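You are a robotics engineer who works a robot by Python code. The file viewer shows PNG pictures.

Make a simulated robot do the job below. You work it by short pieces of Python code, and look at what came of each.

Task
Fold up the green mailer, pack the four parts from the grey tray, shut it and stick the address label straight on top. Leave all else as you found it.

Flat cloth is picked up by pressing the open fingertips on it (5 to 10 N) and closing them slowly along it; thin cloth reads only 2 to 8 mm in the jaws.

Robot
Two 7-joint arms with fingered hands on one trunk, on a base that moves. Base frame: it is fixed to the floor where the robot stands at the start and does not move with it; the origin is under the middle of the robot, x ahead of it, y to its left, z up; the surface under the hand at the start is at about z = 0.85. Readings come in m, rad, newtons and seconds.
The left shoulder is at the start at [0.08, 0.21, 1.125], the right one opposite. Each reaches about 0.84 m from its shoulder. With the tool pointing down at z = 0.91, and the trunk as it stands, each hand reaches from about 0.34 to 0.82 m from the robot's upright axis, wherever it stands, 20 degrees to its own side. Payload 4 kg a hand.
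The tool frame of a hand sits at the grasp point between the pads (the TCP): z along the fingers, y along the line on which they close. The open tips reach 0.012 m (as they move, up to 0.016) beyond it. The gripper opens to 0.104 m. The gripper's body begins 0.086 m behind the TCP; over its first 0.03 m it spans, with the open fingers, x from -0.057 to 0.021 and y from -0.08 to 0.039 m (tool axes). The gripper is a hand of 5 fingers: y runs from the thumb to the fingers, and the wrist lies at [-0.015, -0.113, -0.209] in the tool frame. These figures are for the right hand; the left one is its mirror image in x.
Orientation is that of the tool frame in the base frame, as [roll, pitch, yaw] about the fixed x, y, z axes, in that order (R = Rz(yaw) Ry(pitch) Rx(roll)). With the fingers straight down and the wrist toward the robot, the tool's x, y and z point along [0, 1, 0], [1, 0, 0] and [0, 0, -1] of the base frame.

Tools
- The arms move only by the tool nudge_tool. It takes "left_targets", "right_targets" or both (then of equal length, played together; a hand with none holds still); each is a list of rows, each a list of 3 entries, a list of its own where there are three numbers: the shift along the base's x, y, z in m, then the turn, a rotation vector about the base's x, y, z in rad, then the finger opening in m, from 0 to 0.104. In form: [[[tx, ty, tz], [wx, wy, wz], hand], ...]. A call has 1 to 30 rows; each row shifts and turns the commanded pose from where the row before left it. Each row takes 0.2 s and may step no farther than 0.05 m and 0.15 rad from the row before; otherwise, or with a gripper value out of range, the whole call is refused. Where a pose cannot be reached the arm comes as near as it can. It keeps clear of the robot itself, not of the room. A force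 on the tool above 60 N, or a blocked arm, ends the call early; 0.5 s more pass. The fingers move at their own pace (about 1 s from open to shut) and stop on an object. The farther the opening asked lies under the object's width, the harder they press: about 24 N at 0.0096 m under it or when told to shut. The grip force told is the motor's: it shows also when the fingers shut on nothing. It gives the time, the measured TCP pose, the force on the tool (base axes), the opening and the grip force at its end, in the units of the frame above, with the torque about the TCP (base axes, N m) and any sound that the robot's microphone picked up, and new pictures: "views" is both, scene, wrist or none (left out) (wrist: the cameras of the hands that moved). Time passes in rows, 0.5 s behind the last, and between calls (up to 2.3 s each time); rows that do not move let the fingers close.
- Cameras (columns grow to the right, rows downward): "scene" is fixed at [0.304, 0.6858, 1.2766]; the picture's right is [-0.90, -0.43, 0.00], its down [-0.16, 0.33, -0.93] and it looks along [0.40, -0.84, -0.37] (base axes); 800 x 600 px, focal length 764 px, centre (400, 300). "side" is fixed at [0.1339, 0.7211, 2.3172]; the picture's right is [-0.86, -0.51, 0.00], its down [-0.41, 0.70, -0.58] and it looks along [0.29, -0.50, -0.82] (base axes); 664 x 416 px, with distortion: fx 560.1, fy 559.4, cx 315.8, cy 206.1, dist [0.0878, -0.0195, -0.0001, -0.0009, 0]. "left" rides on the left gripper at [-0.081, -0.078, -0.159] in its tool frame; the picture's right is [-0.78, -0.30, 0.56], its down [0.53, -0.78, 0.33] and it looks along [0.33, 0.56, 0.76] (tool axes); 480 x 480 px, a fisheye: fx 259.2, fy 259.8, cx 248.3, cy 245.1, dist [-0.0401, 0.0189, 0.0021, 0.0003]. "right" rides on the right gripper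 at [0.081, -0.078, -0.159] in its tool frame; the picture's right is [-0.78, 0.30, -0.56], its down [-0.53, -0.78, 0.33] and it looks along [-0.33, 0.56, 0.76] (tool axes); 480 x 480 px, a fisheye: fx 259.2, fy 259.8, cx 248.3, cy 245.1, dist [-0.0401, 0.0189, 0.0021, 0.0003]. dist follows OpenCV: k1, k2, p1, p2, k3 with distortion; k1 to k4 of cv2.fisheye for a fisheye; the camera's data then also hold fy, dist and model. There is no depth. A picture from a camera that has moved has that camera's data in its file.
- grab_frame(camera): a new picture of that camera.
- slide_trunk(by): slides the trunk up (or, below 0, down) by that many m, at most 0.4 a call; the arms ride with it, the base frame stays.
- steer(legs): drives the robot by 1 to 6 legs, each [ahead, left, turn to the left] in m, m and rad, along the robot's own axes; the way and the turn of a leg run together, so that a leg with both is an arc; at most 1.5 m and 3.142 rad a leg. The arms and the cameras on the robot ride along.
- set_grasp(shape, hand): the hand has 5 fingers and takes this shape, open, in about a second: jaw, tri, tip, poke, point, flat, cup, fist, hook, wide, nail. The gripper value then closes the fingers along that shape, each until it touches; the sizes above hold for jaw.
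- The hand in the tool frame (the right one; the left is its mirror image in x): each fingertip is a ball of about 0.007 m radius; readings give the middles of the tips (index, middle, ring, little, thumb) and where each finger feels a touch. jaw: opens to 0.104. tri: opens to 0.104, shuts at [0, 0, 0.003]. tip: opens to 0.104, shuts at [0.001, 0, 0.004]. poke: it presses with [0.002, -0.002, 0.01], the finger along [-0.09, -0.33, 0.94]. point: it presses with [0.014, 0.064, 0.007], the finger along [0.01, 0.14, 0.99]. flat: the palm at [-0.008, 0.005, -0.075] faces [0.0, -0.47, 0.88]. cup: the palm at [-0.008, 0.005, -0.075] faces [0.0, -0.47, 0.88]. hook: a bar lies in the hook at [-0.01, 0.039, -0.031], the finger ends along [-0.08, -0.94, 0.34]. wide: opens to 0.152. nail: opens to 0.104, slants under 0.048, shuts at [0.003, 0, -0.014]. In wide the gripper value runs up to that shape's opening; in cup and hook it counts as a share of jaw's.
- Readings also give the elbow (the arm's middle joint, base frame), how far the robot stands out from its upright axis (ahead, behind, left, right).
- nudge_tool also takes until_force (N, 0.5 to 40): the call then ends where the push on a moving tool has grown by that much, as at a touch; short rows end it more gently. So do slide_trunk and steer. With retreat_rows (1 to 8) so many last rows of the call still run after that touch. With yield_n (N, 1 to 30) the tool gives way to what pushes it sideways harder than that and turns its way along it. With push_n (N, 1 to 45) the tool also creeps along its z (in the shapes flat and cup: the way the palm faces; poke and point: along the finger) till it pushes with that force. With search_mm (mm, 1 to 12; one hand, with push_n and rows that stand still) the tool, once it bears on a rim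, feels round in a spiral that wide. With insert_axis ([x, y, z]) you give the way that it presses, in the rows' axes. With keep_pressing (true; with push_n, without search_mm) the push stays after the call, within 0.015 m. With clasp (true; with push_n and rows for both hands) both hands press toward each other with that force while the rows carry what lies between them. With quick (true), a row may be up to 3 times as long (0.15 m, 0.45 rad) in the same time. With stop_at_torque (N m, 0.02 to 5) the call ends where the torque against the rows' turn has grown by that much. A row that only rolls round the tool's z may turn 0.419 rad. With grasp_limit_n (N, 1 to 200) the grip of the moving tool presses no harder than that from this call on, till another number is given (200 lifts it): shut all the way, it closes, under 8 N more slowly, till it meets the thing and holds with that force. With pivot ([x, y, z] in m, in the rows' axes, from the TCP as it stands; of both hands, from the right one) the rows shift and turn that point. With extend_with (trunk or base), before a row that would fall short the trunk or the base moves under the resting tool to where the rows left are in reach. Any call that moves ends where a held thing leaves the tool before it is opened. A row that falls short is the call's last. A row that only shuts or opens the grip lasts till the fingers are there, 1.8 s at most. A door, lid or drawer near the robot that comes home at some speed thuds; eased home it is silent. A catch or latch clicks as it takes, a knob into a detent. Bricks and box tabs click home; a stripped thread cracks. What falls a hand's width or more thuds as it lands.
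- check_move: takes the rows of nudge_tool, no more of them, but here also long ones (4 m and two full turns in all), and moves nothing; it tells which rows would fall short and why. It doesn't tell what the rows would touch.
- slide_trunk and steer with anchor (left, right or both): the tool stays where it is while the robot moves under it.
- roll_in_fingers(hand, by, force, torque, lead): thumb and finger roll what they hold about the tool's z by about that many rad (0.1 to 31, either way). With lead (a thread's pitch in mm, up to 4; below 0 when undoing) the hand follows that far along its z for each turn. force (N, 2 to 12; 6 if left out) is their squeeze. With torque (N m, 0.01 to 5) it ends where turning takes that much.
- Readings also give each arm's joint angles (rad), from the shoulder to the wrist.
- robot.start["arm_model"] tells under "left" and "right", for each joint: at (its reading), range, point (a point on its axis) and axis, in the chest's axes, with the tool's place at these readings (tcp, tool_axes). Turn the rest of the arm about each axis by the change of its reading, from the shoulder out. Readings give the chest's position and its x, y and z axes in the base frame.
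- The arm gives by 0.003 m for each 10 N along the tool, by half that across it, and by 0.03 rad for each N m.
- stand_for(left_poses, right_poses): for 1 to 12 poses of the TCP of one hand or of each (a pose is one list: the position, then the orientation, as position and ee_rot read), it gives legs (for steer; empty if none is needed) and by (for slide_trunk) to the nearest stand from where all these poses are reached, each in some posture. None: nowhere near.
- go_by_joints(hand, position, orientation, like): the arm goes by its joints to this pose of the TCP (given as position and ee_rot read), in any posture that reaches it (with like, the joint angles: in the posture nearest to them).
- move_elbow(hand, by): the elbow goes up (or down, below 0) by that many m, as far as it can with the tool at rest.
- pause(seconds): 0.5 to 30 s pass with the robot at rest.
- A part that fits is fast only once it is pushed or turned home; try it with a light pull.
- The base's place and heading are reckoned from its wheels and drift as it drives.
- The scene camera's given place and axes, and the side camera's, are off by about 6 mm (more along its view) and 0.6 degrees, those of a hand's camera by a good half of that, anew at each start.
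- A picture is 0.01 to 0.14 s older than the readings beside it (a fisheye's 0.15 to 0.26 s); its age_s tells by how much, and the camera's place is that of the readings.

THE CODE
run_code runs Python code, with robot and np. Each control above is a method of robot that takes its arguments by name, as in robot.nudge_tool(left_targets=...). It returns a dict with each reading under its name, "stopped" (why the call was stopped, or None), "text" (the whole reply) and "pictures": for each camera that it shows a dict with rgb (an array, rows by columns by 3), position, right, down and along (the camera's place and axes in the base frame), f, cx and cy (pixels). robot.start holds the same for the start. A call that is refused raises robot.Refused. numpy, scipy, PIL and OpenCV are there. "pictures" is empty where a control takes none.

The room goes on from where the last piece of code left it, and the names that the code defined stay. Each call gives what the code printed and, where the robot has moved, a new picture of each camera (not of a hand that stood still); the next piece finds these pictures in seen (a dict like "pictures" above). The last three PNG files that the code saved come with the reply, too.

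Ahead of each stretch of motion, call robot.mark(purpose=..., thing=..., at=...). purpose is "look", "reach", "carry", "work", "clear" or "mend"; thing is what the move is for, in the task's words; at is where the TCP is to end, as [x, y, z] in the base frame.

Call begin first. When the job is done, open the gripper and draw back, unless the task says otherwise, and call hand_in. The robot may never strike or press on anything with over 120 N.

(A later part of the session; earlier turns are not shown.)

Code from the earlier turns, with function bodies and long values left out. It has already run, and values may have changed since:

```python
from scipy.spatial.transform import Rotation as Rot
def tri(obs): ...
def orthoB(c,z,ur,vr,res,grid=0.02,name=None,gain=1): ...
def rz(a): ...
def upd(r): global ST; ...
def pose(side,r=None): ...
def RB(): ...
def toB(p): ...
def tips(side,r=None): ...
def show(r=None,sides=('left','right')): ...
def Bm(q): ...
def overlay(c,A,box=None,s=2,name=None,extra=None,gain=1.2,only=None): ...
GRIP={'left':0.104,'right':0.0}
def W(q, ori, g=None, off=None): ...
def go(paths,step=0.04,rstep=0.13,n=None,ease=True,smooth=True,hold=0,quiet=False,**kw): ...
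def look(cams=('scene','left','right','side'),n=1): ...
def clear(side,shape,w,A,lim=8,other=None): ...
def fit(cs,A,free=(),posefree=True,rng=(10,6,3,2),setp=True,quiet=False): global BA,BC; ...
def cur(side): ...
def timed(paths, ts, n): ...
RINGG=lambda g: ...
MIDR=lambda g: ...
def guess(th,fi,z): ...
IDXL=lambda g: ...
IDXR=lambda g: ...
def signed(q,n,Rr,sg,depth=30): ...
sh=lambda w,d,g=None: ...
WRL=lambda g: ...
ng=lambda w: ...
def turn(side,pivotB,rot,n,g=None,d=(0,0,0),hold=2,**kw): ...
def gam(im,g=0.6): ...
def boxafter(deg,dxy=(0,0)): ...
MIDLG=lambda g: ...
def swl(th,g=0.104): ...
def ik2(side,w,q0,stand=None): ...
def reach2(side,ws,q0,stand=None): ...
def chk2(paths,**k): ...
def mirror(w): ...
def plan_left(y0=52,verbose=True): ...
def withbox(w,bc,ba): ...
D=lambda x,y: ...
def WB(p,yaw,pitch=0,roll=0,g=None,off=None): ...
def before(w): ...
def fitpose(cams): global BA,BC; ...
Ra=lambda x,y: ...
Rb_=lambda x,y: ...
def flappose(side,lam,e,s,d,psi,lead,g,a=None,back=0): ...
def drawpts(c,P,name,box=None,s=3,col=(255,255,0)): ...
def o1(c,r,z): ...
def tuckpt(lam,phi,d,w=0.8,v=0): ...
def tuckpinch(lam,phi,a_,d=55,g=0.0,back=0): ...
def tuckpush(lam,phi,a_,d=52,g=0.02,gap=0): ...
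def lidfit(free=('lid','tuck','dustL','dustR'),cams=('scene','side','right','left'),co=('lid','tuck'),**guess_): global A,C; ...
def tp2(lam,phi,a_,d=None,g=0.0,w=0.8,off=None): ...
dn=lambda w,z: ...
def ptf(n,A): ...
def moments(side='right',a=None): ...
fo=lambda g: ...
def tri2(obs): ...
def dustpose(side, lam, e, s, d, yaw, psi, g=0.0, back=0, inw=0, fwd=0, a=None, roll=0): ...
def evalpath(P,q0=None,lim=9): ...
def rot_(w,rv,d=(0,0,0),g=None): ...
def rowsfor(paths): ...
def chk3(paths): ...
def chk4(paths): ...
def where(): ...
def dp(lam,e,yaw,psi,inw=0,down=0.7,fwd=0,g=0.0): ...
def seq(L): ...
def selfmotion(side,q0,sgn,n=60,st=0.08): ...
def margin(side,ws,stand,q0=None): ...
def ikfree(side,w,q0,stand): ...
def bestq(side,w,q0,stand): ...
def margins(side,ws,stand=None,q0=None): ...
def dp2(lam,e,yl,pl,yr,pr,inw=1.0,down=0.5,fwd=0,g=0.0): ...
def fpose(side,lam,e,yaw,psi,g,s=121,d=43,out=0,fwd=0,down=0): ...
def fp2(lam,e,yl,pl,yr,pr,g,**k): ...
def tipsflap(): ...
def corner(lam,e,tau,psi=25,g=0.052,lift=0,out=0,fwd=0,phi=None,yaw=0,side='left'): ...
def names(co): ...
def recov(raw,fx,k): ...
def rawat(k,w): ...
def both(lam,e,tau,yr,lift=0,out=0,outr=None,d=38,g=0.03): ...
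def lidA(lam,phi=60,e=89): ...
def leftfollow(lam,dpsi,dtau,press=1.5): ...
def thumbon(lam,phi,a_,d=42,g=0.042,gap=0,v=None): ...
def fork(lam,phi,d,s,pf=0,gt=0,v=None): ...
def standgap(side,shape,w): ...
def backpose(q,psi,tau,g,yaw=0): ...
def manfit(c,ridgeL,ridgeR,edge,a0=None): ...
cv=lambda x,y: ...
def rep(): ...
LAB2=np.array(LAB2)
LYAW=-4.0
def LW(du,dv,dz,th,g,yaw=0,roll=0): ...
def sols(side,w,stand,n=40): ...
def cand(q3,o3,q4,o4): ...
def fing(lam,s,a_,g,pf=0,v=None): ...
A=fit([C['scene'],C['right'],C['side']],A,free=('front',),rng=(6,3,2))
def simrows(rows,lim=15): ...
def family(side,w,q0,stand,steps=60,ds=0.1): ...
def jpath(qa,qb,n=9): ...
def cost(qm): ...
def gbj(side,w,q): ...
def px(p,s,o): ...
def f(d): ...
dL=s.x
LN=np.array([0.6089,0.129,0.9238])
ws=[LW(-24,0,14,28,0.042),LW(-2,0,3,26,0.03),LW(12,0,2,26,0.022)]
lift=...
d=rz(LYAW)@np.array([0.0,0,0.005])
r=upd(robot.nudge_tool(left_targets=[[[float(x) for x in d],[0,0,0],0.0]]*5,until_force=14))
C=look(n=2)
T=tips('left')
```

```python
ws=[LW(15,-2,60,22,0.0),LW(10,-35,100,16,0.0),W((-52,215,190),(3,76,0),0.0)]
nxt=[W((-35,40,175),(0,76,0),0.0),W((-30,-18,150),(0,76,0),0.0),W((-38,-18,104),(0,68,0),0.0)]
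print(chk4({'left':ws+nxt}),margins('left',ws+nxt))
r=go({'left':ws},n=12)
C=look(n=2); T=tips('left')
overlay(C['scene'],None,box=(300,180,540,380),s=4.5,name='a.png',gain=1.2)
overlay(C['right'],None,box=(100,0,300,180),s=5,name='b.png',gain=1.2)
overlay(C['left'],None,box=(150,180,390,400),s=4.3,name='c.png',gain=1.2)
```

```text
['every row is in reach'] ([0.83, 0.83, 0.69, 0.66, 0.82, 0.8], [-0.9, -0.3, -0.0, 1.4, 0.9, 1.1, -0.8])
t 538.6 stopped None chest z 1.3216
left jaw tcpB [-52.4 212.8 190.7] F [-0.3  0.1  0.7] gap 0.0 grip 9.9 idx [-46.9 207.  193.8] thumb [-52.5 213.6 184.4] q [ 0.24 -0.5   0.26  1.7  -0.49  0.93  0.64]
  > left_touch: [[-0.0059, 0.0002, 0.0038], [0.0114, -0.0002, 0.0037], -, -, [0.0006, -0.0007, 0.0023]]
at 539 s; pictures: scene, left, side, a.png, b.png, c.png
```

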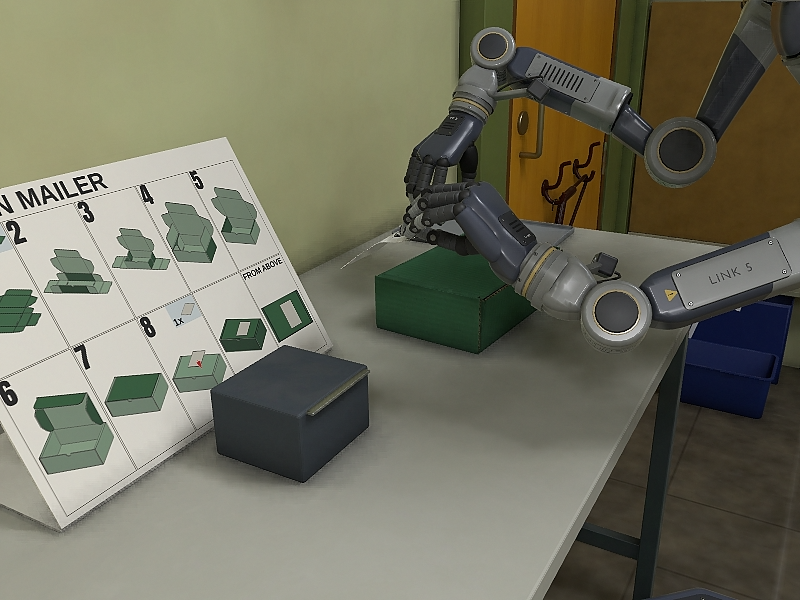

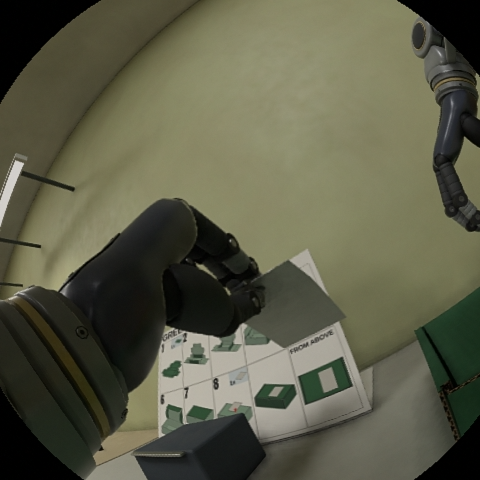

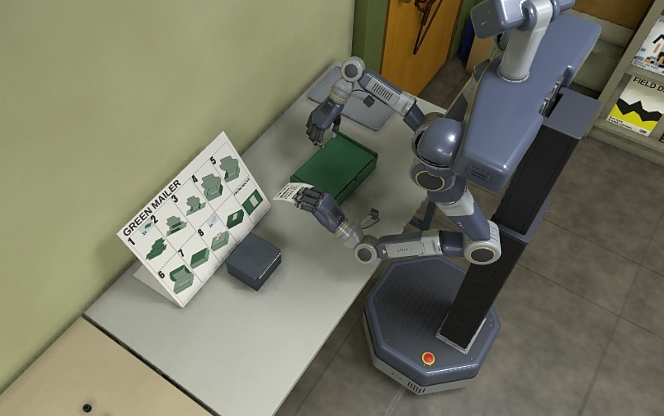

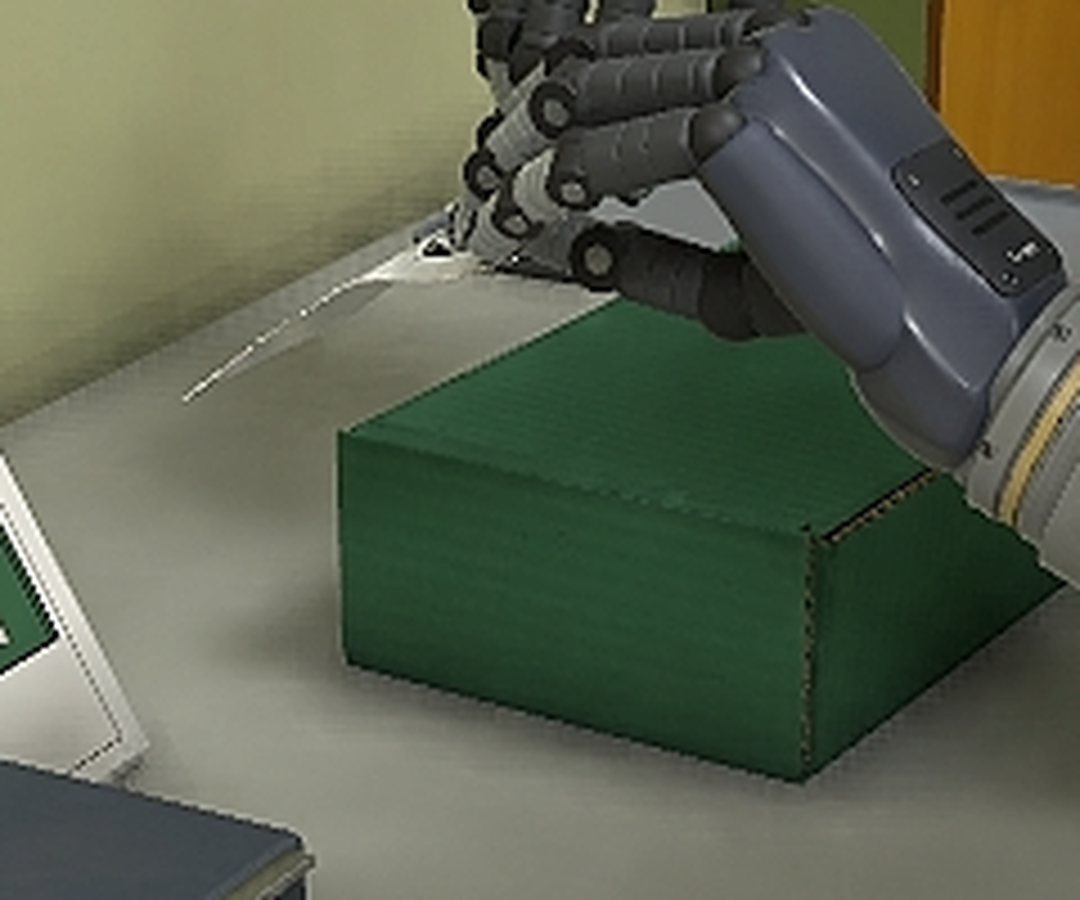

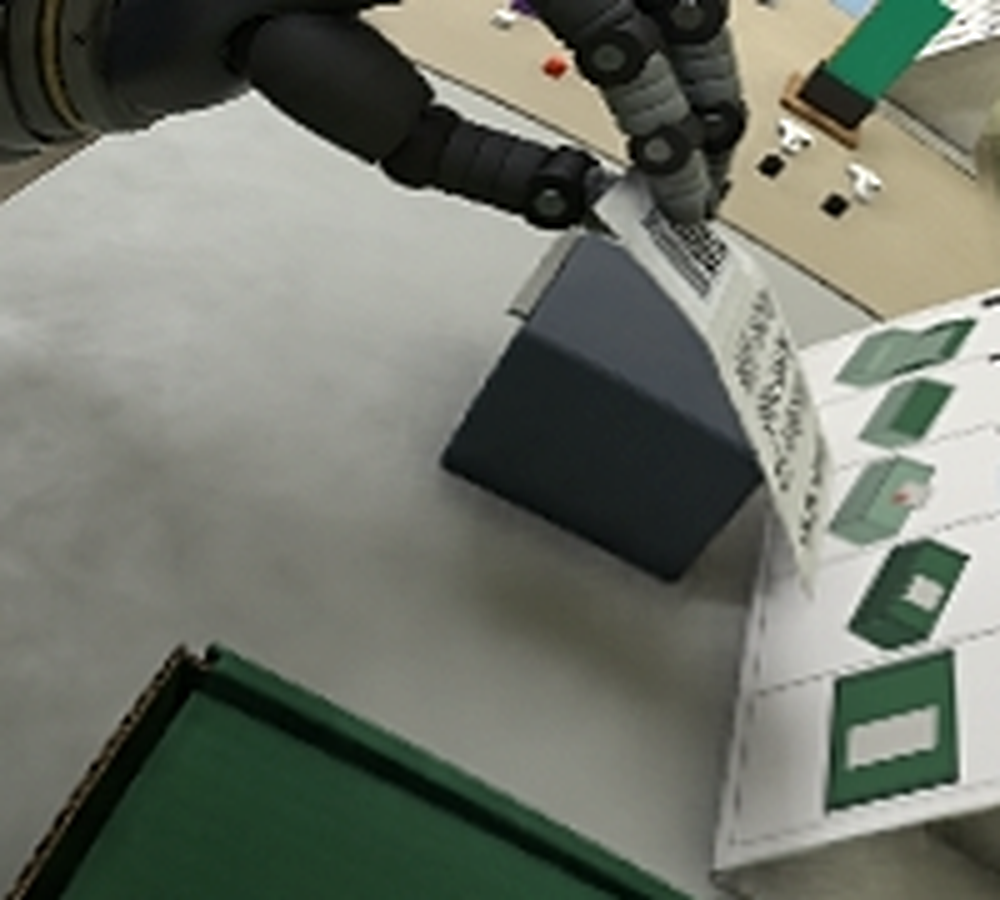

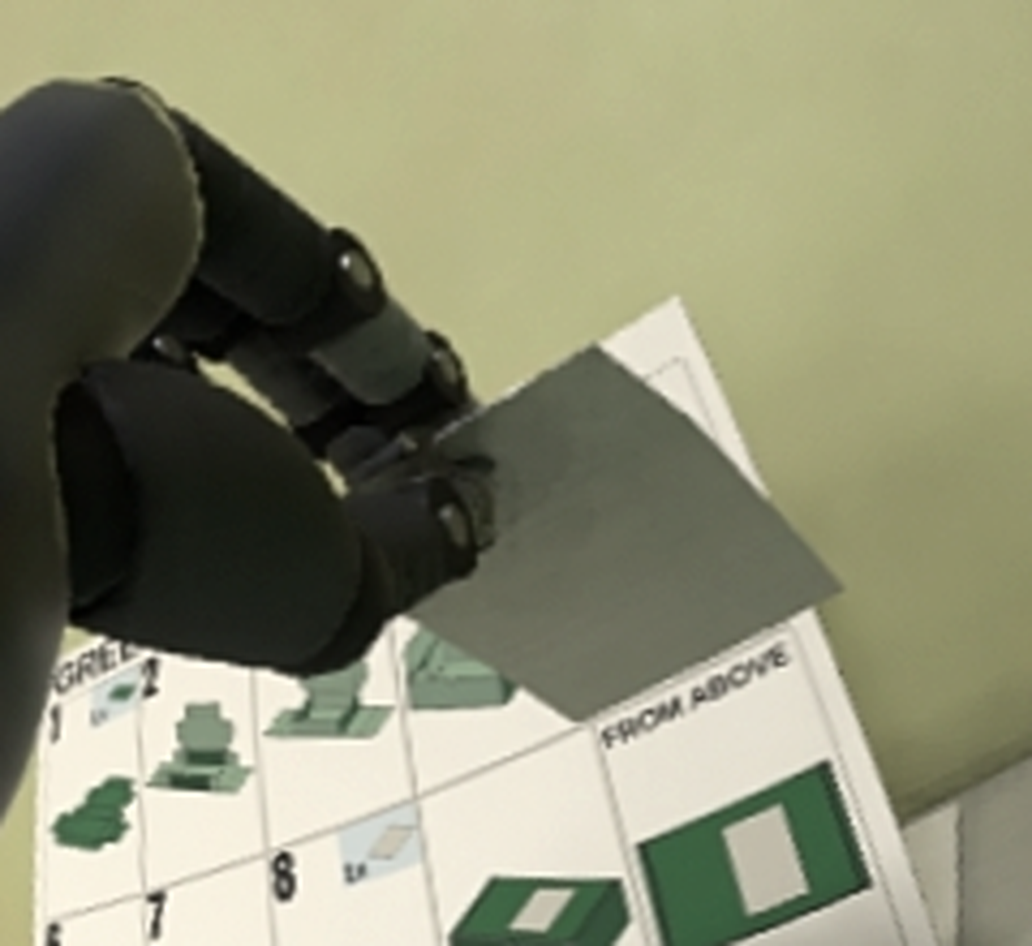

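```python
oL=lambda p:(C['left'],*px(p,4.3,(150,180))); oR=lambda p:(C['right'],*px(p,5,(100,0))); oS=lambda p:(C['scene'],*px(p,4.5,(300,180)))
p,Rm=pose('left'); LH={}
for nm,obs in [('FR',[oL((843,588)),oR((812,600))]),('NR',[oL((598,344)),oR((594,208))]),('FL',[oL((578,722)),oS((183,402))])]:
    X,res=tri(obs); LH[nm]=(X-p)@Rm; print(nm,np.round(toB(X)*1e3,1),'tool',np.round((X-p)@Rm*1e3,1),res)
print(np.linalg.norm(LH['FR']-LH['FL']),np.linalg.norm(LH['FR']-LH['NR']))
overlay(C['side'],None,box=(260,165,340,225),s=12,name='a.png',gain=1.1,extra=[p+Rm@x for x in LH.values()])
overlay(C['right'],None,box=(200,20,290,130),s=9,name='b.png',gain=1.0,extra=[p+Rm@x for x in LH.values()]+list(T))
A=fit([C['right'],C['left']],A,free=(),rng=(4,3,2),setp=False)
A=fit([C['scene'],C['side']],A,free=(),rng=(4,3,2),setp=False)
overlay(C['right'],A,box=(20,110,280,420),s=3.3,name='c.png',only=('front','back','lid','sideL','sideR'),gain=1.8)
```

```text
FR [ 32.9 174.9 134.2] tool [-42.5 -35.   94.2] [array([0.3, 0.2]), array([ 0.1, -0.3])]
NR [-61.9 170.3 191.3] tool [-41.9  -2.4 -11.6] [array([-0.7, -0.5]), array([-0.1,  0.5])]
FL [ 35.9 252.  133.2] tool [ 34.4 -34.1 101.4] [array([0.1, 0.8]), array([ 0. , -0.8])]
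0.07717175173695492 0.11069276390320895
fit n 262 med 0.74 centre [ 0.6563 -0.2825] yaw -8.53 {}
fit n 426 med 0.74 centre [ 0.6608 -0.281 ] yaw -8.57 {}
at 539 s; pictures: a.png, b.png, c.png
```

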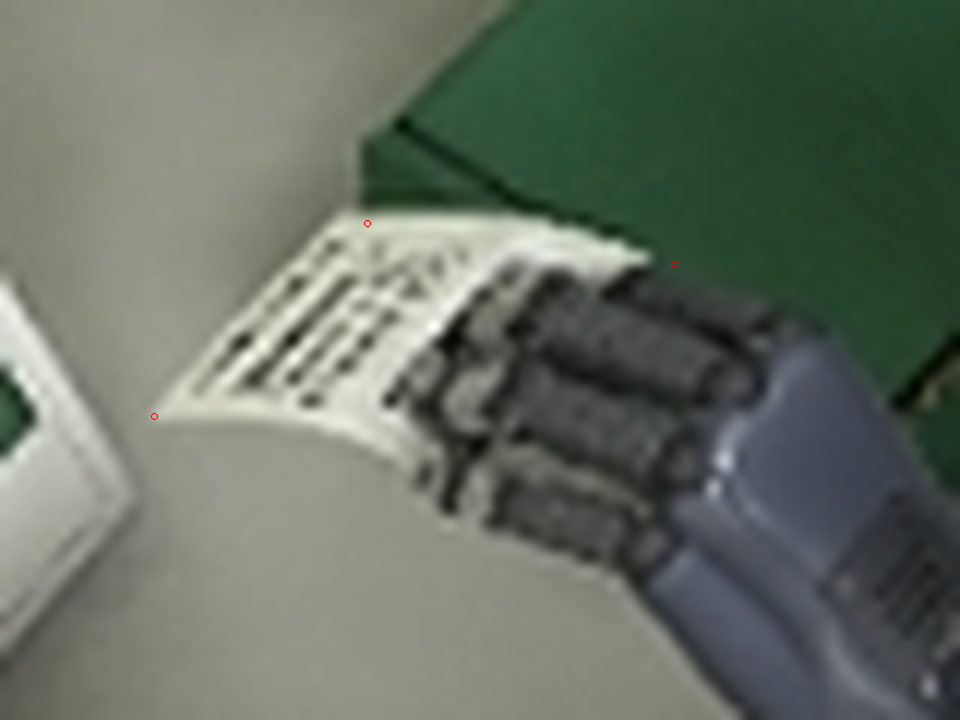

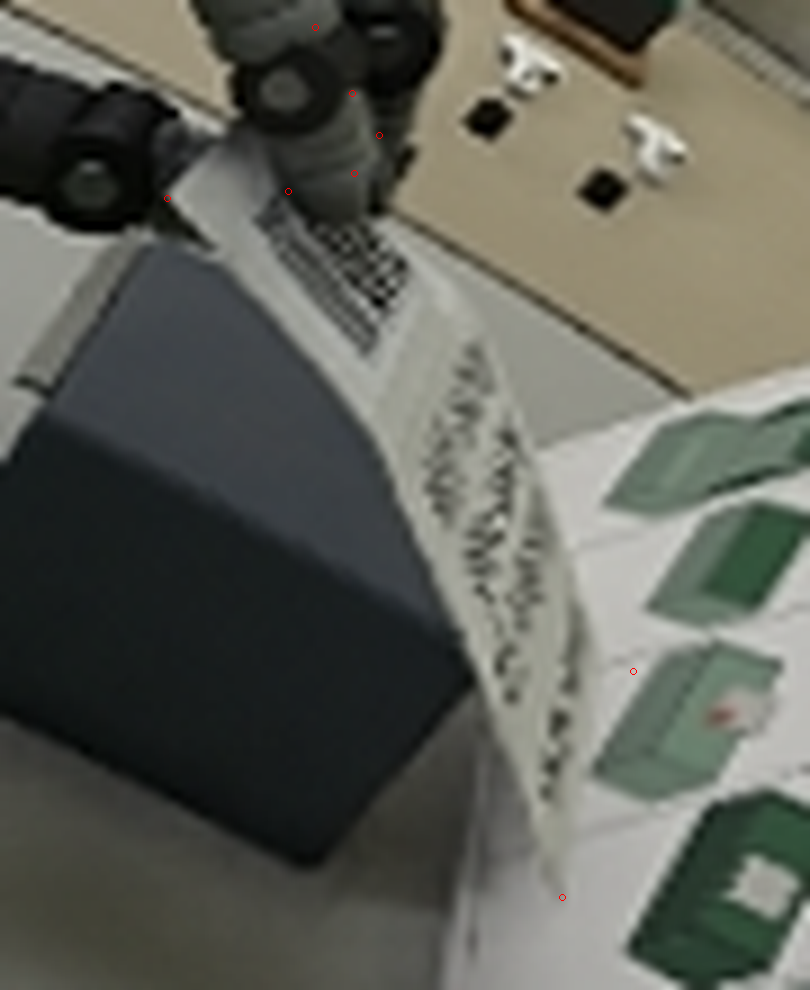

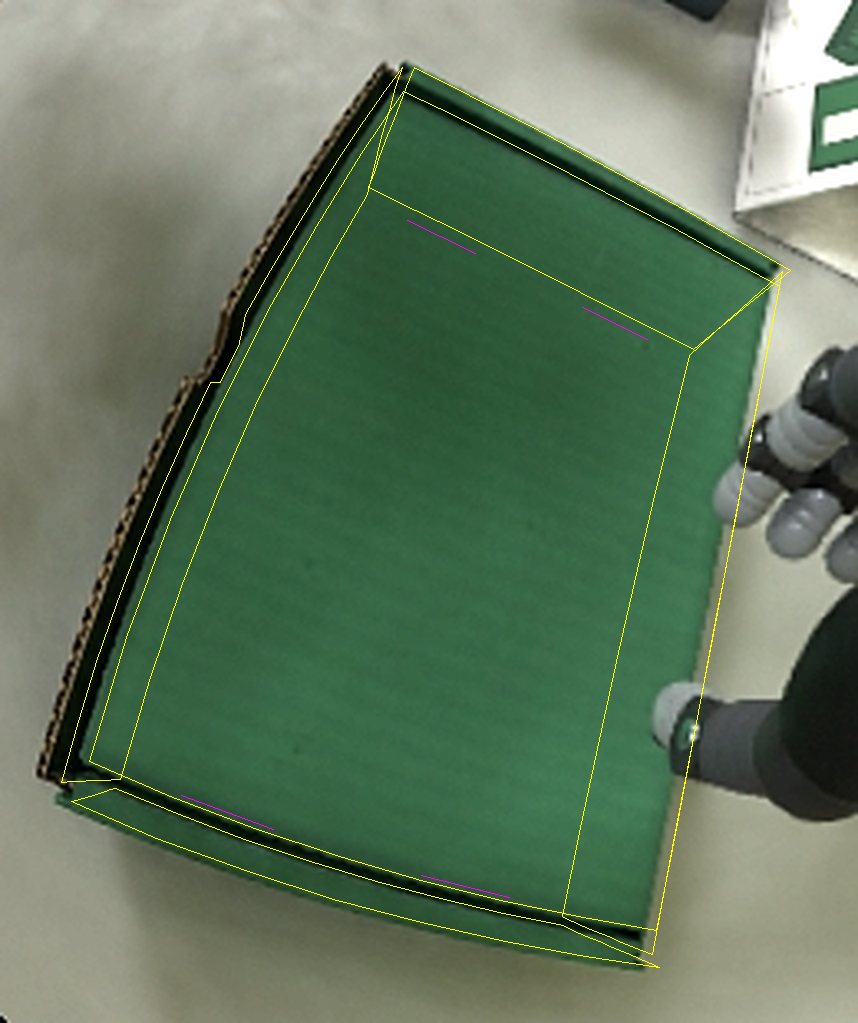

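```python
BC=np.array([0.6562,-0.2818]); BA=np.radians(-8.55)
print(np.round(toB(tips('right'))*1e3))
ws=[W((-38,115,158),(1.8,76,0),0.0),W((-29,-14,146),(0.8,76,0),0.0)]
print(chk4({'left':ws}),clear('left','jaw',ws[-1],A,40,('right','jaw',cur('right'))))
r=go({'left':ws},n=10)
C=look(n=2); T=tips('left')
overlay(C['scene'],None,box=(360,170,600,350),s=4.5,name='a.png',gain=1.2)
overlay(C['right'],None,box=(20,110,280,420),s=3.3,name='b.png',gain=1.3)
overlay(C['left'],None,box=(170,200,440,440),s=4,name='c.png',gain=1.4)
```

```text
[[ 54.  -3. 129.]
 [ 71.  -6. 128.]
 [ 87.  -7. 133.]
 [103.  -8. 145.]
 [ 51. -59. 130.]]
['every row is in reach'] 
t 541.6 stopped None chest z 1.3215
left jaw tcpB [-30.1 -12.1 145. ] F [-0.1 -0.2 -0.3] gap 0.0 grip 9.8 idx [-25.  -18.1 148.1] thumb [-30.3 -11.3 138.7] q [ 0.53 -0.58 -0.58  1.48 -0.24  0.98 -0.12]
  > left_touch: [[-0.0054, 0.0008, 0.0028], [0.0101, -0.0008, 0.0036], -, -, [0.0004, -0.0008, 0.0032]]
at 542 s; pictures: scene, left, side, a.png, b.png, c.png
```

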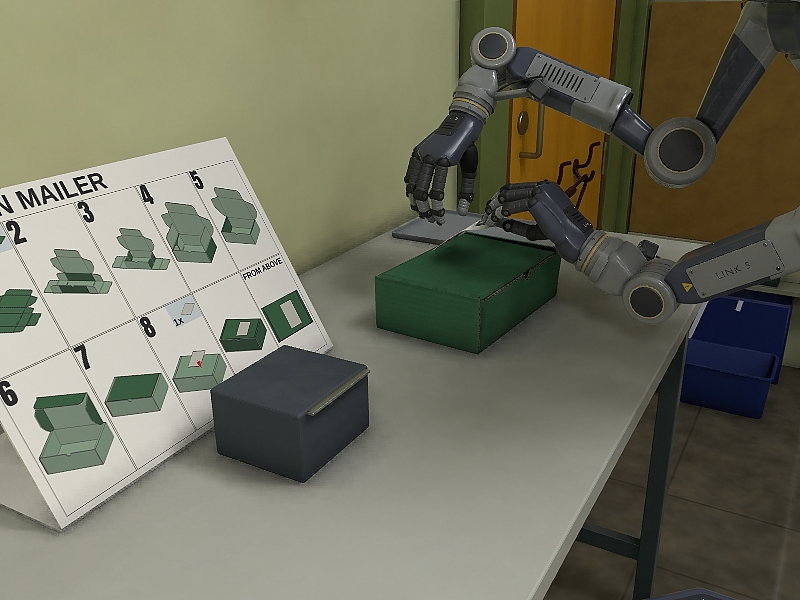

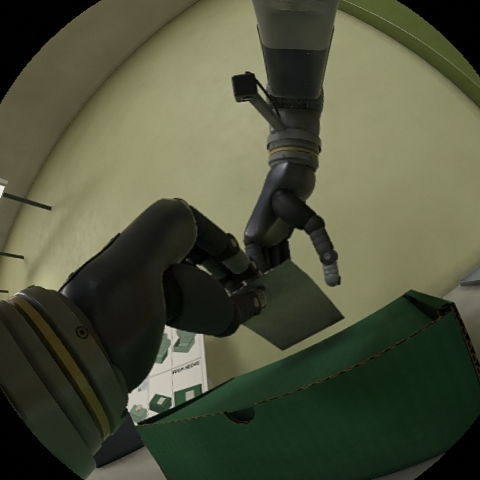

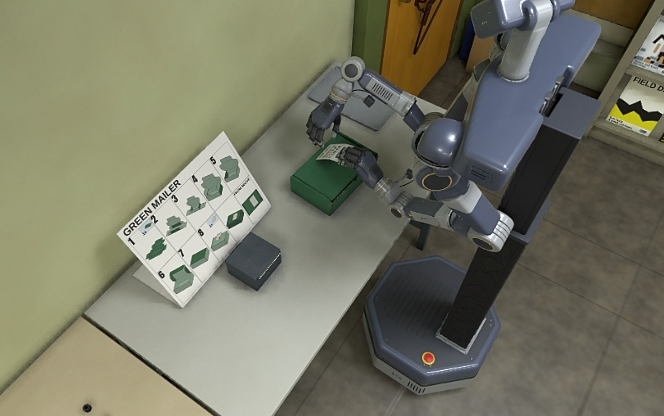

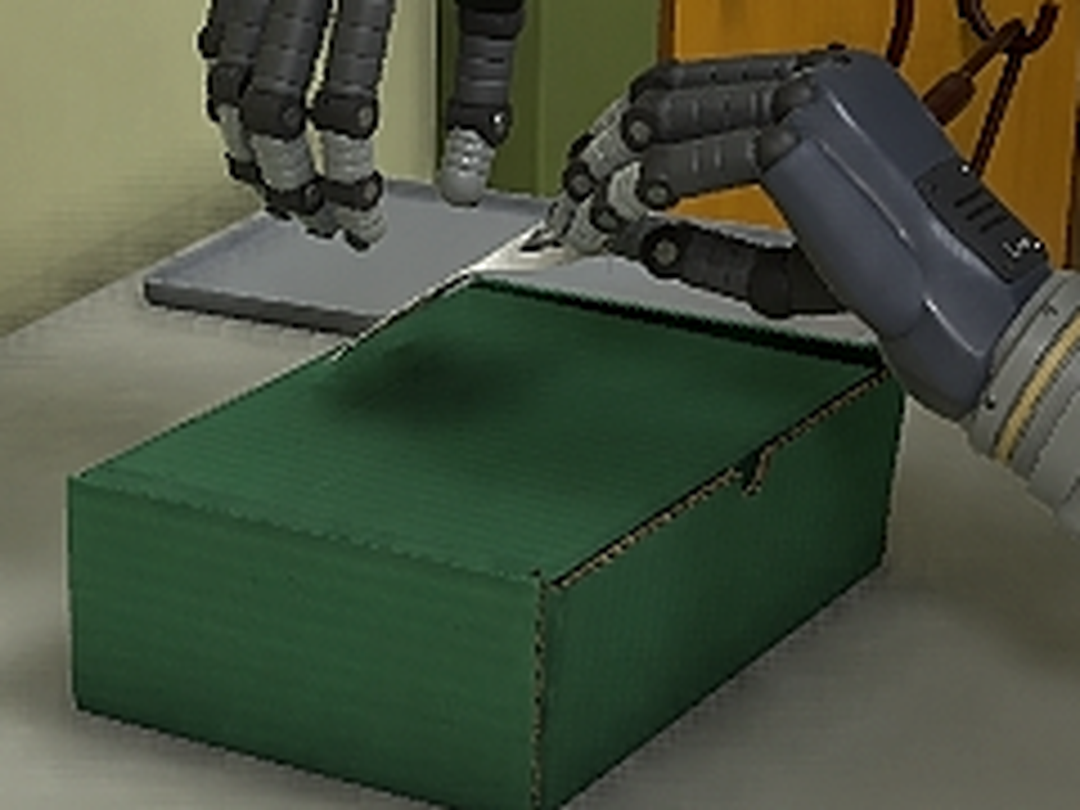

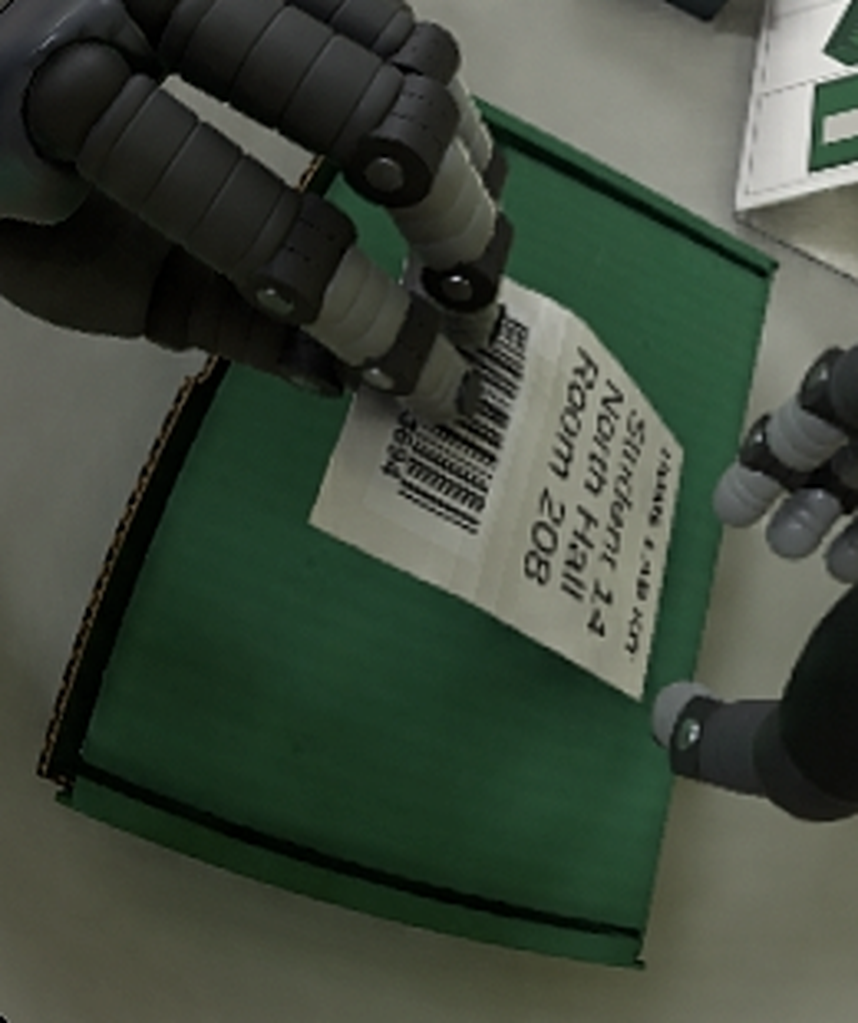

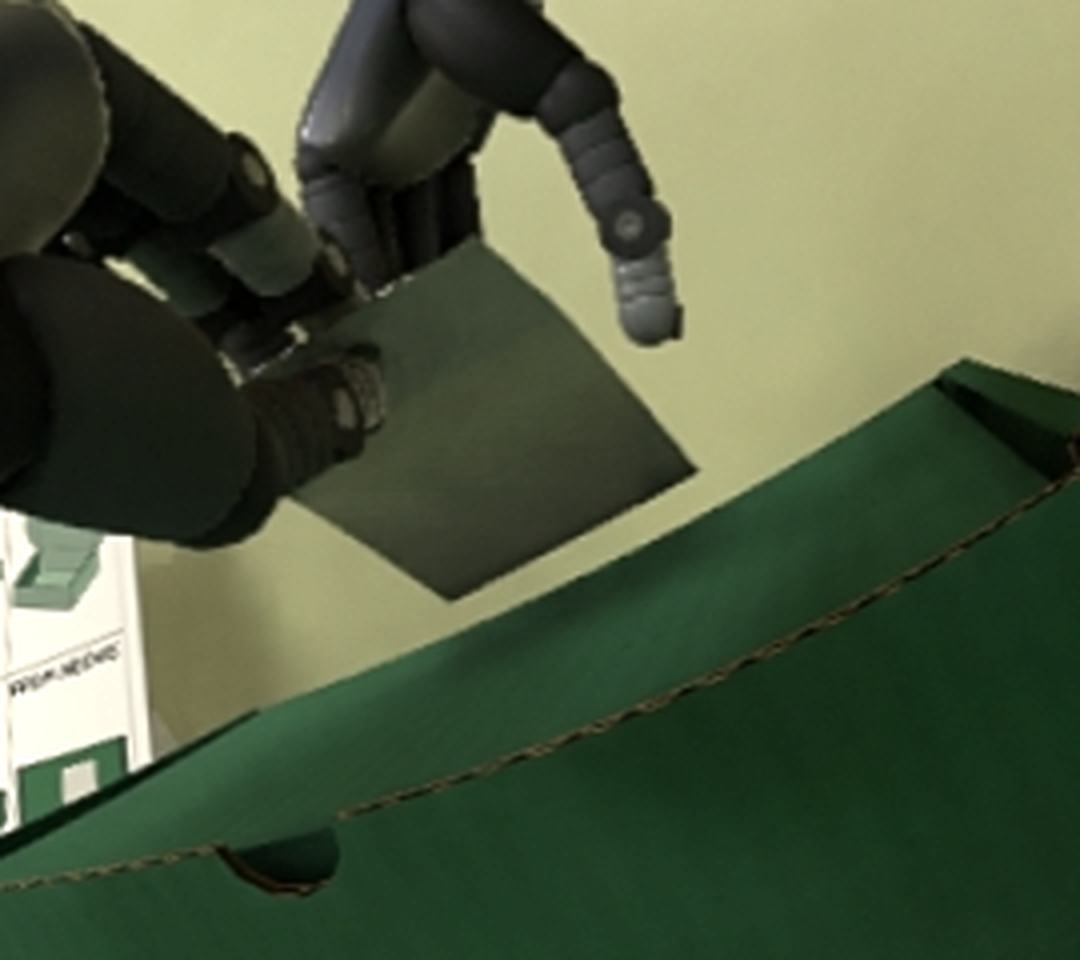

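```python
oL=lambda p:(C['left'],*px(p,4,(170,200))); oR=lambda p:(C['right'],*px(p,3.3,(20,110)))
M={}
for nm,obs in [('FR',[oL((699,469)),oR((640,701))]),('FL',[oL((451,603)),oR((684,448))]),('NR',[oL((478,236)),oR((309,523))]),('lidBR',[oL((937,381)),oR((640,929))]),('sideBR',[oL((965,358)),oR((643,968))]),('lidBL',[oL((256,712)),oR((772,277))])]:
    X,res=tri(obs); M[nm]=toB(X)*1e3; print(nm,np.round(M[nm],1),res)
ang=lambda a,b:np.degrees(np.arctan2(b[1]-a[1],b[0]-a[0]))
print('far edge',ang(M['FR'],M['FL'])-90,'right edge',ang(M['NR'],M['FR']),'hinge',ang(M['lidBR'],M['lidBL'])-90)
orthoB(C['right'],0.0765,(-0.1,0.1),(-0.135,0.135),0.00025,0.02,'a.png',1.6)
orthoB(C['right'],M['FR'][2]*1e-3,(-0.1,0.1),(-0.135,0.135),0.00025,0.02,'b.png',1.6)
```

```text
FR [ 55.6 -51.1  89.1] [array([-0.9,  0.4]), array([-0.1,  1.1])]
FL [53.1 24.7 87.3] [array([-1.8,  0.2]), array([-0. ,  1.9])]
NR [-39.2 -53.9 146.2] [array([-1.7,  0.4]), array([-0.1,  2. ])]
lidBR [  75.6 -113.6   75.1] [array([-1.3,  1. ]), array([-0.4,  1.7])]
sideBR [  78.4 -124.1   75.9] [array([-0.7,  0.5]), array([-0.2,  0.9])]
lidBL [ 76.4 115.4  76.1] [array([-0.4, -0. ]), array([0. , 0.4])]
far edge 1.8626717313680388 right edge 1.7135337868329465 hinge -0.1944040900863655
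at 542 s; pictures: a.png, b.png
```

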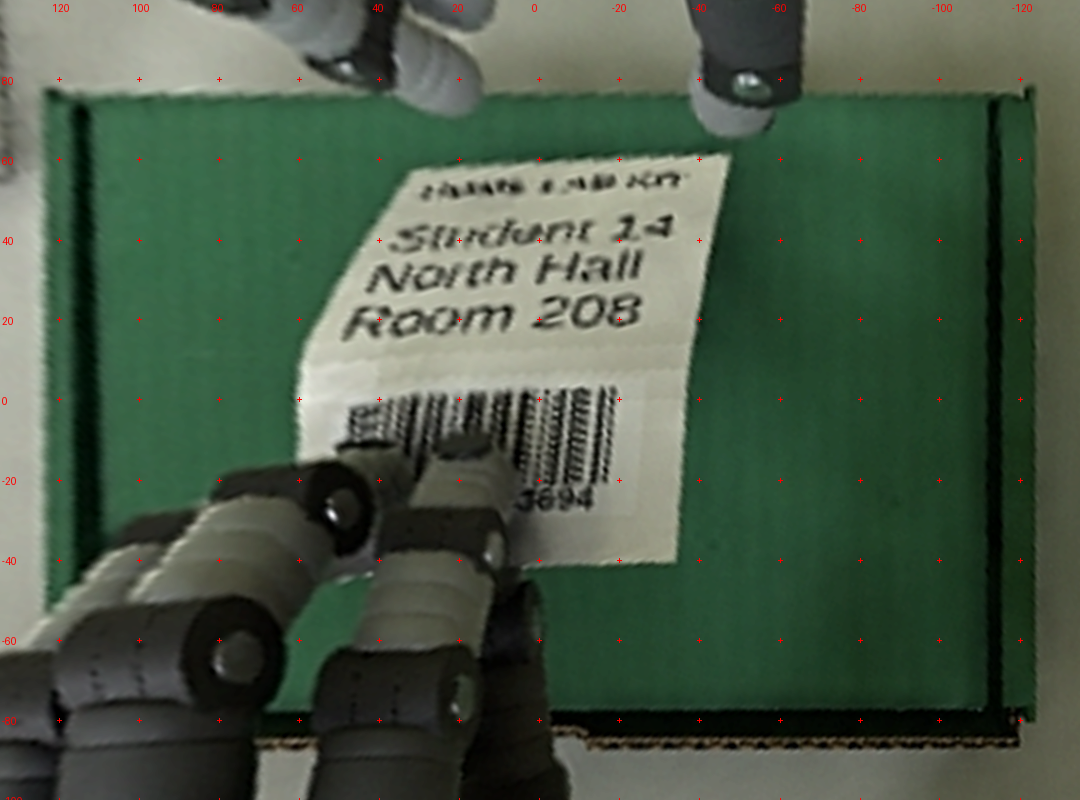

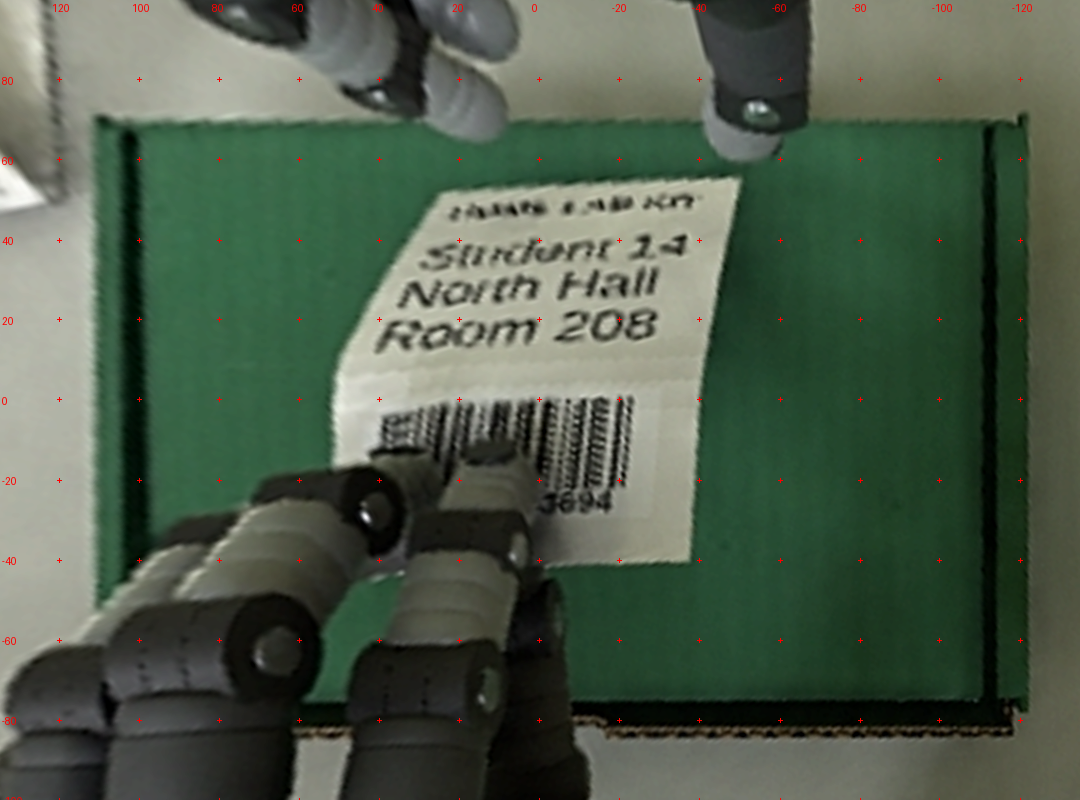

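```python
p,Rm=pose('left'); Rb=RB().T@Rm; print(np.round(Rb,3))
def LP_(du,dv,dz,dth,dyaw=-2.1,droll=0.7,g=0.0):
    return (LP0[0]+RB()@np.array([du,dv,dz])*1e-3, RB()@rz(dyaw)@Rot.from_rotvec([np.radians(droll),0,0]).as_matrix()@Rot.from_rotvec([0,np.radians(dth),0]).as_matrix()@RB().T@LP0[1], g)
LP0=(p,Rm)
ws=[LP_(2.5,-2.6,-9,0),LP_(-5,-2.6,-22,2),LP_(-9.5,-2.6,-32,6),LP_(-12,-2.6,-40,10)]
RH=lambda u,z,g=0.036,v=-18.5:W((u,v,z),(80,2,0),g)
wr=[RH(54,133,0.04,-30),RH(50,124,0.039,-26),RH(45,110,0.037,-21),RH(41,97)]
rows=timed({'left':ws,'right':wr},[0.3,0.56,0.78,1.0],11)
A['lid']=88.5; simrows(rows,12)
t=robot.check_move(**rows)['text']; ok=[l[:260] for l in t.split('\n') if 'short' in l or 'every row' in l]; print(ok)
if ok==['every row is in reach']:
    robot.mark(purpose='carry',thing='address label',at=[float(x) for x in ws[-1][0]])
    r=upd(robot.nudge_tool(**rows)); GRIP['right']=0.036; show(r)
    C=look(n=2)
    overlay(C['scene'],None,box=(360,170,600,350),s=4.5,name='a.png',gain=1.2)
    orthoB(C['right'],0.0765,(-0.1,0.1),(-0.135,0.135),0.00025,0.02,'b.png',1.6)
    overlay(C['left'],None,box=(170,170,440,410),s=4,name='c.png',gain=1.4)
```

```text
[[-0.013  0.241  0.97 ]
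 [ 1.     0.004  0.013]
 [-0.001  0.971 -0.241]]
0 L  | stand 256 disp 316 | R 
1 L  | stand 255 disp 315 | R 
2 L  | stand 253 disp 314 | R 
3 L  | stand 252 disp 312 | R 
4 L  | stand 252 disp 312 | R 
5 L  | stand 252 disp 311 | R 
6 L  | stand 251 disp 310 | R 
7 L  | stand 250 disp 310 | R 
8 L lid:th1 12; | stand 249 disp 309 | R 
9 L lid:th1 9; front:th1 10; tuck:th1 11; lid:th2 12; | stand 249 disp 309 | R lid:th2 12;
10 L lid:th1 8; front:th1 9; tuck:th1 10; lid:th2 11; front:th0 12; | stand 248 disp 309 | R lid:th2 9; lid:mid1 10; lid:idx1 10;
['every row is in reach']
t 544.7 stopped None chest z 1.3215
left jaw tcpB [-41.8 -15.1 104.6] F [0.5 0.7 0. ] gap 0.0 grip 10.2 idx [-37.4 -21.6 106.4] thumb [-43.  -14.2  98.5] q [ 0.47 -0.62 -0.51  1.5  -0.27  0.84 -0.09]
right jaw tcpB [ 40.7 -17.5  95.9] F [-0.8  0.5 -0.2] gap 0.0364 grip 0.0 idx [39.4  8.7 92.4] thumb [ 36.4 -42.3  92.6] q [-0.68  0.54  0.5   1.36  0.35 -1.52 -1.08]
  > left_touch: [[-0.006, -0.001, 0.0036], [0.0109, -0.0002, 0.0032], -, -, [0.0007, -0.0015, 0.0029]]
at 545 s; pictures: scene, right, left, side, a.png, b.png, c.png
```

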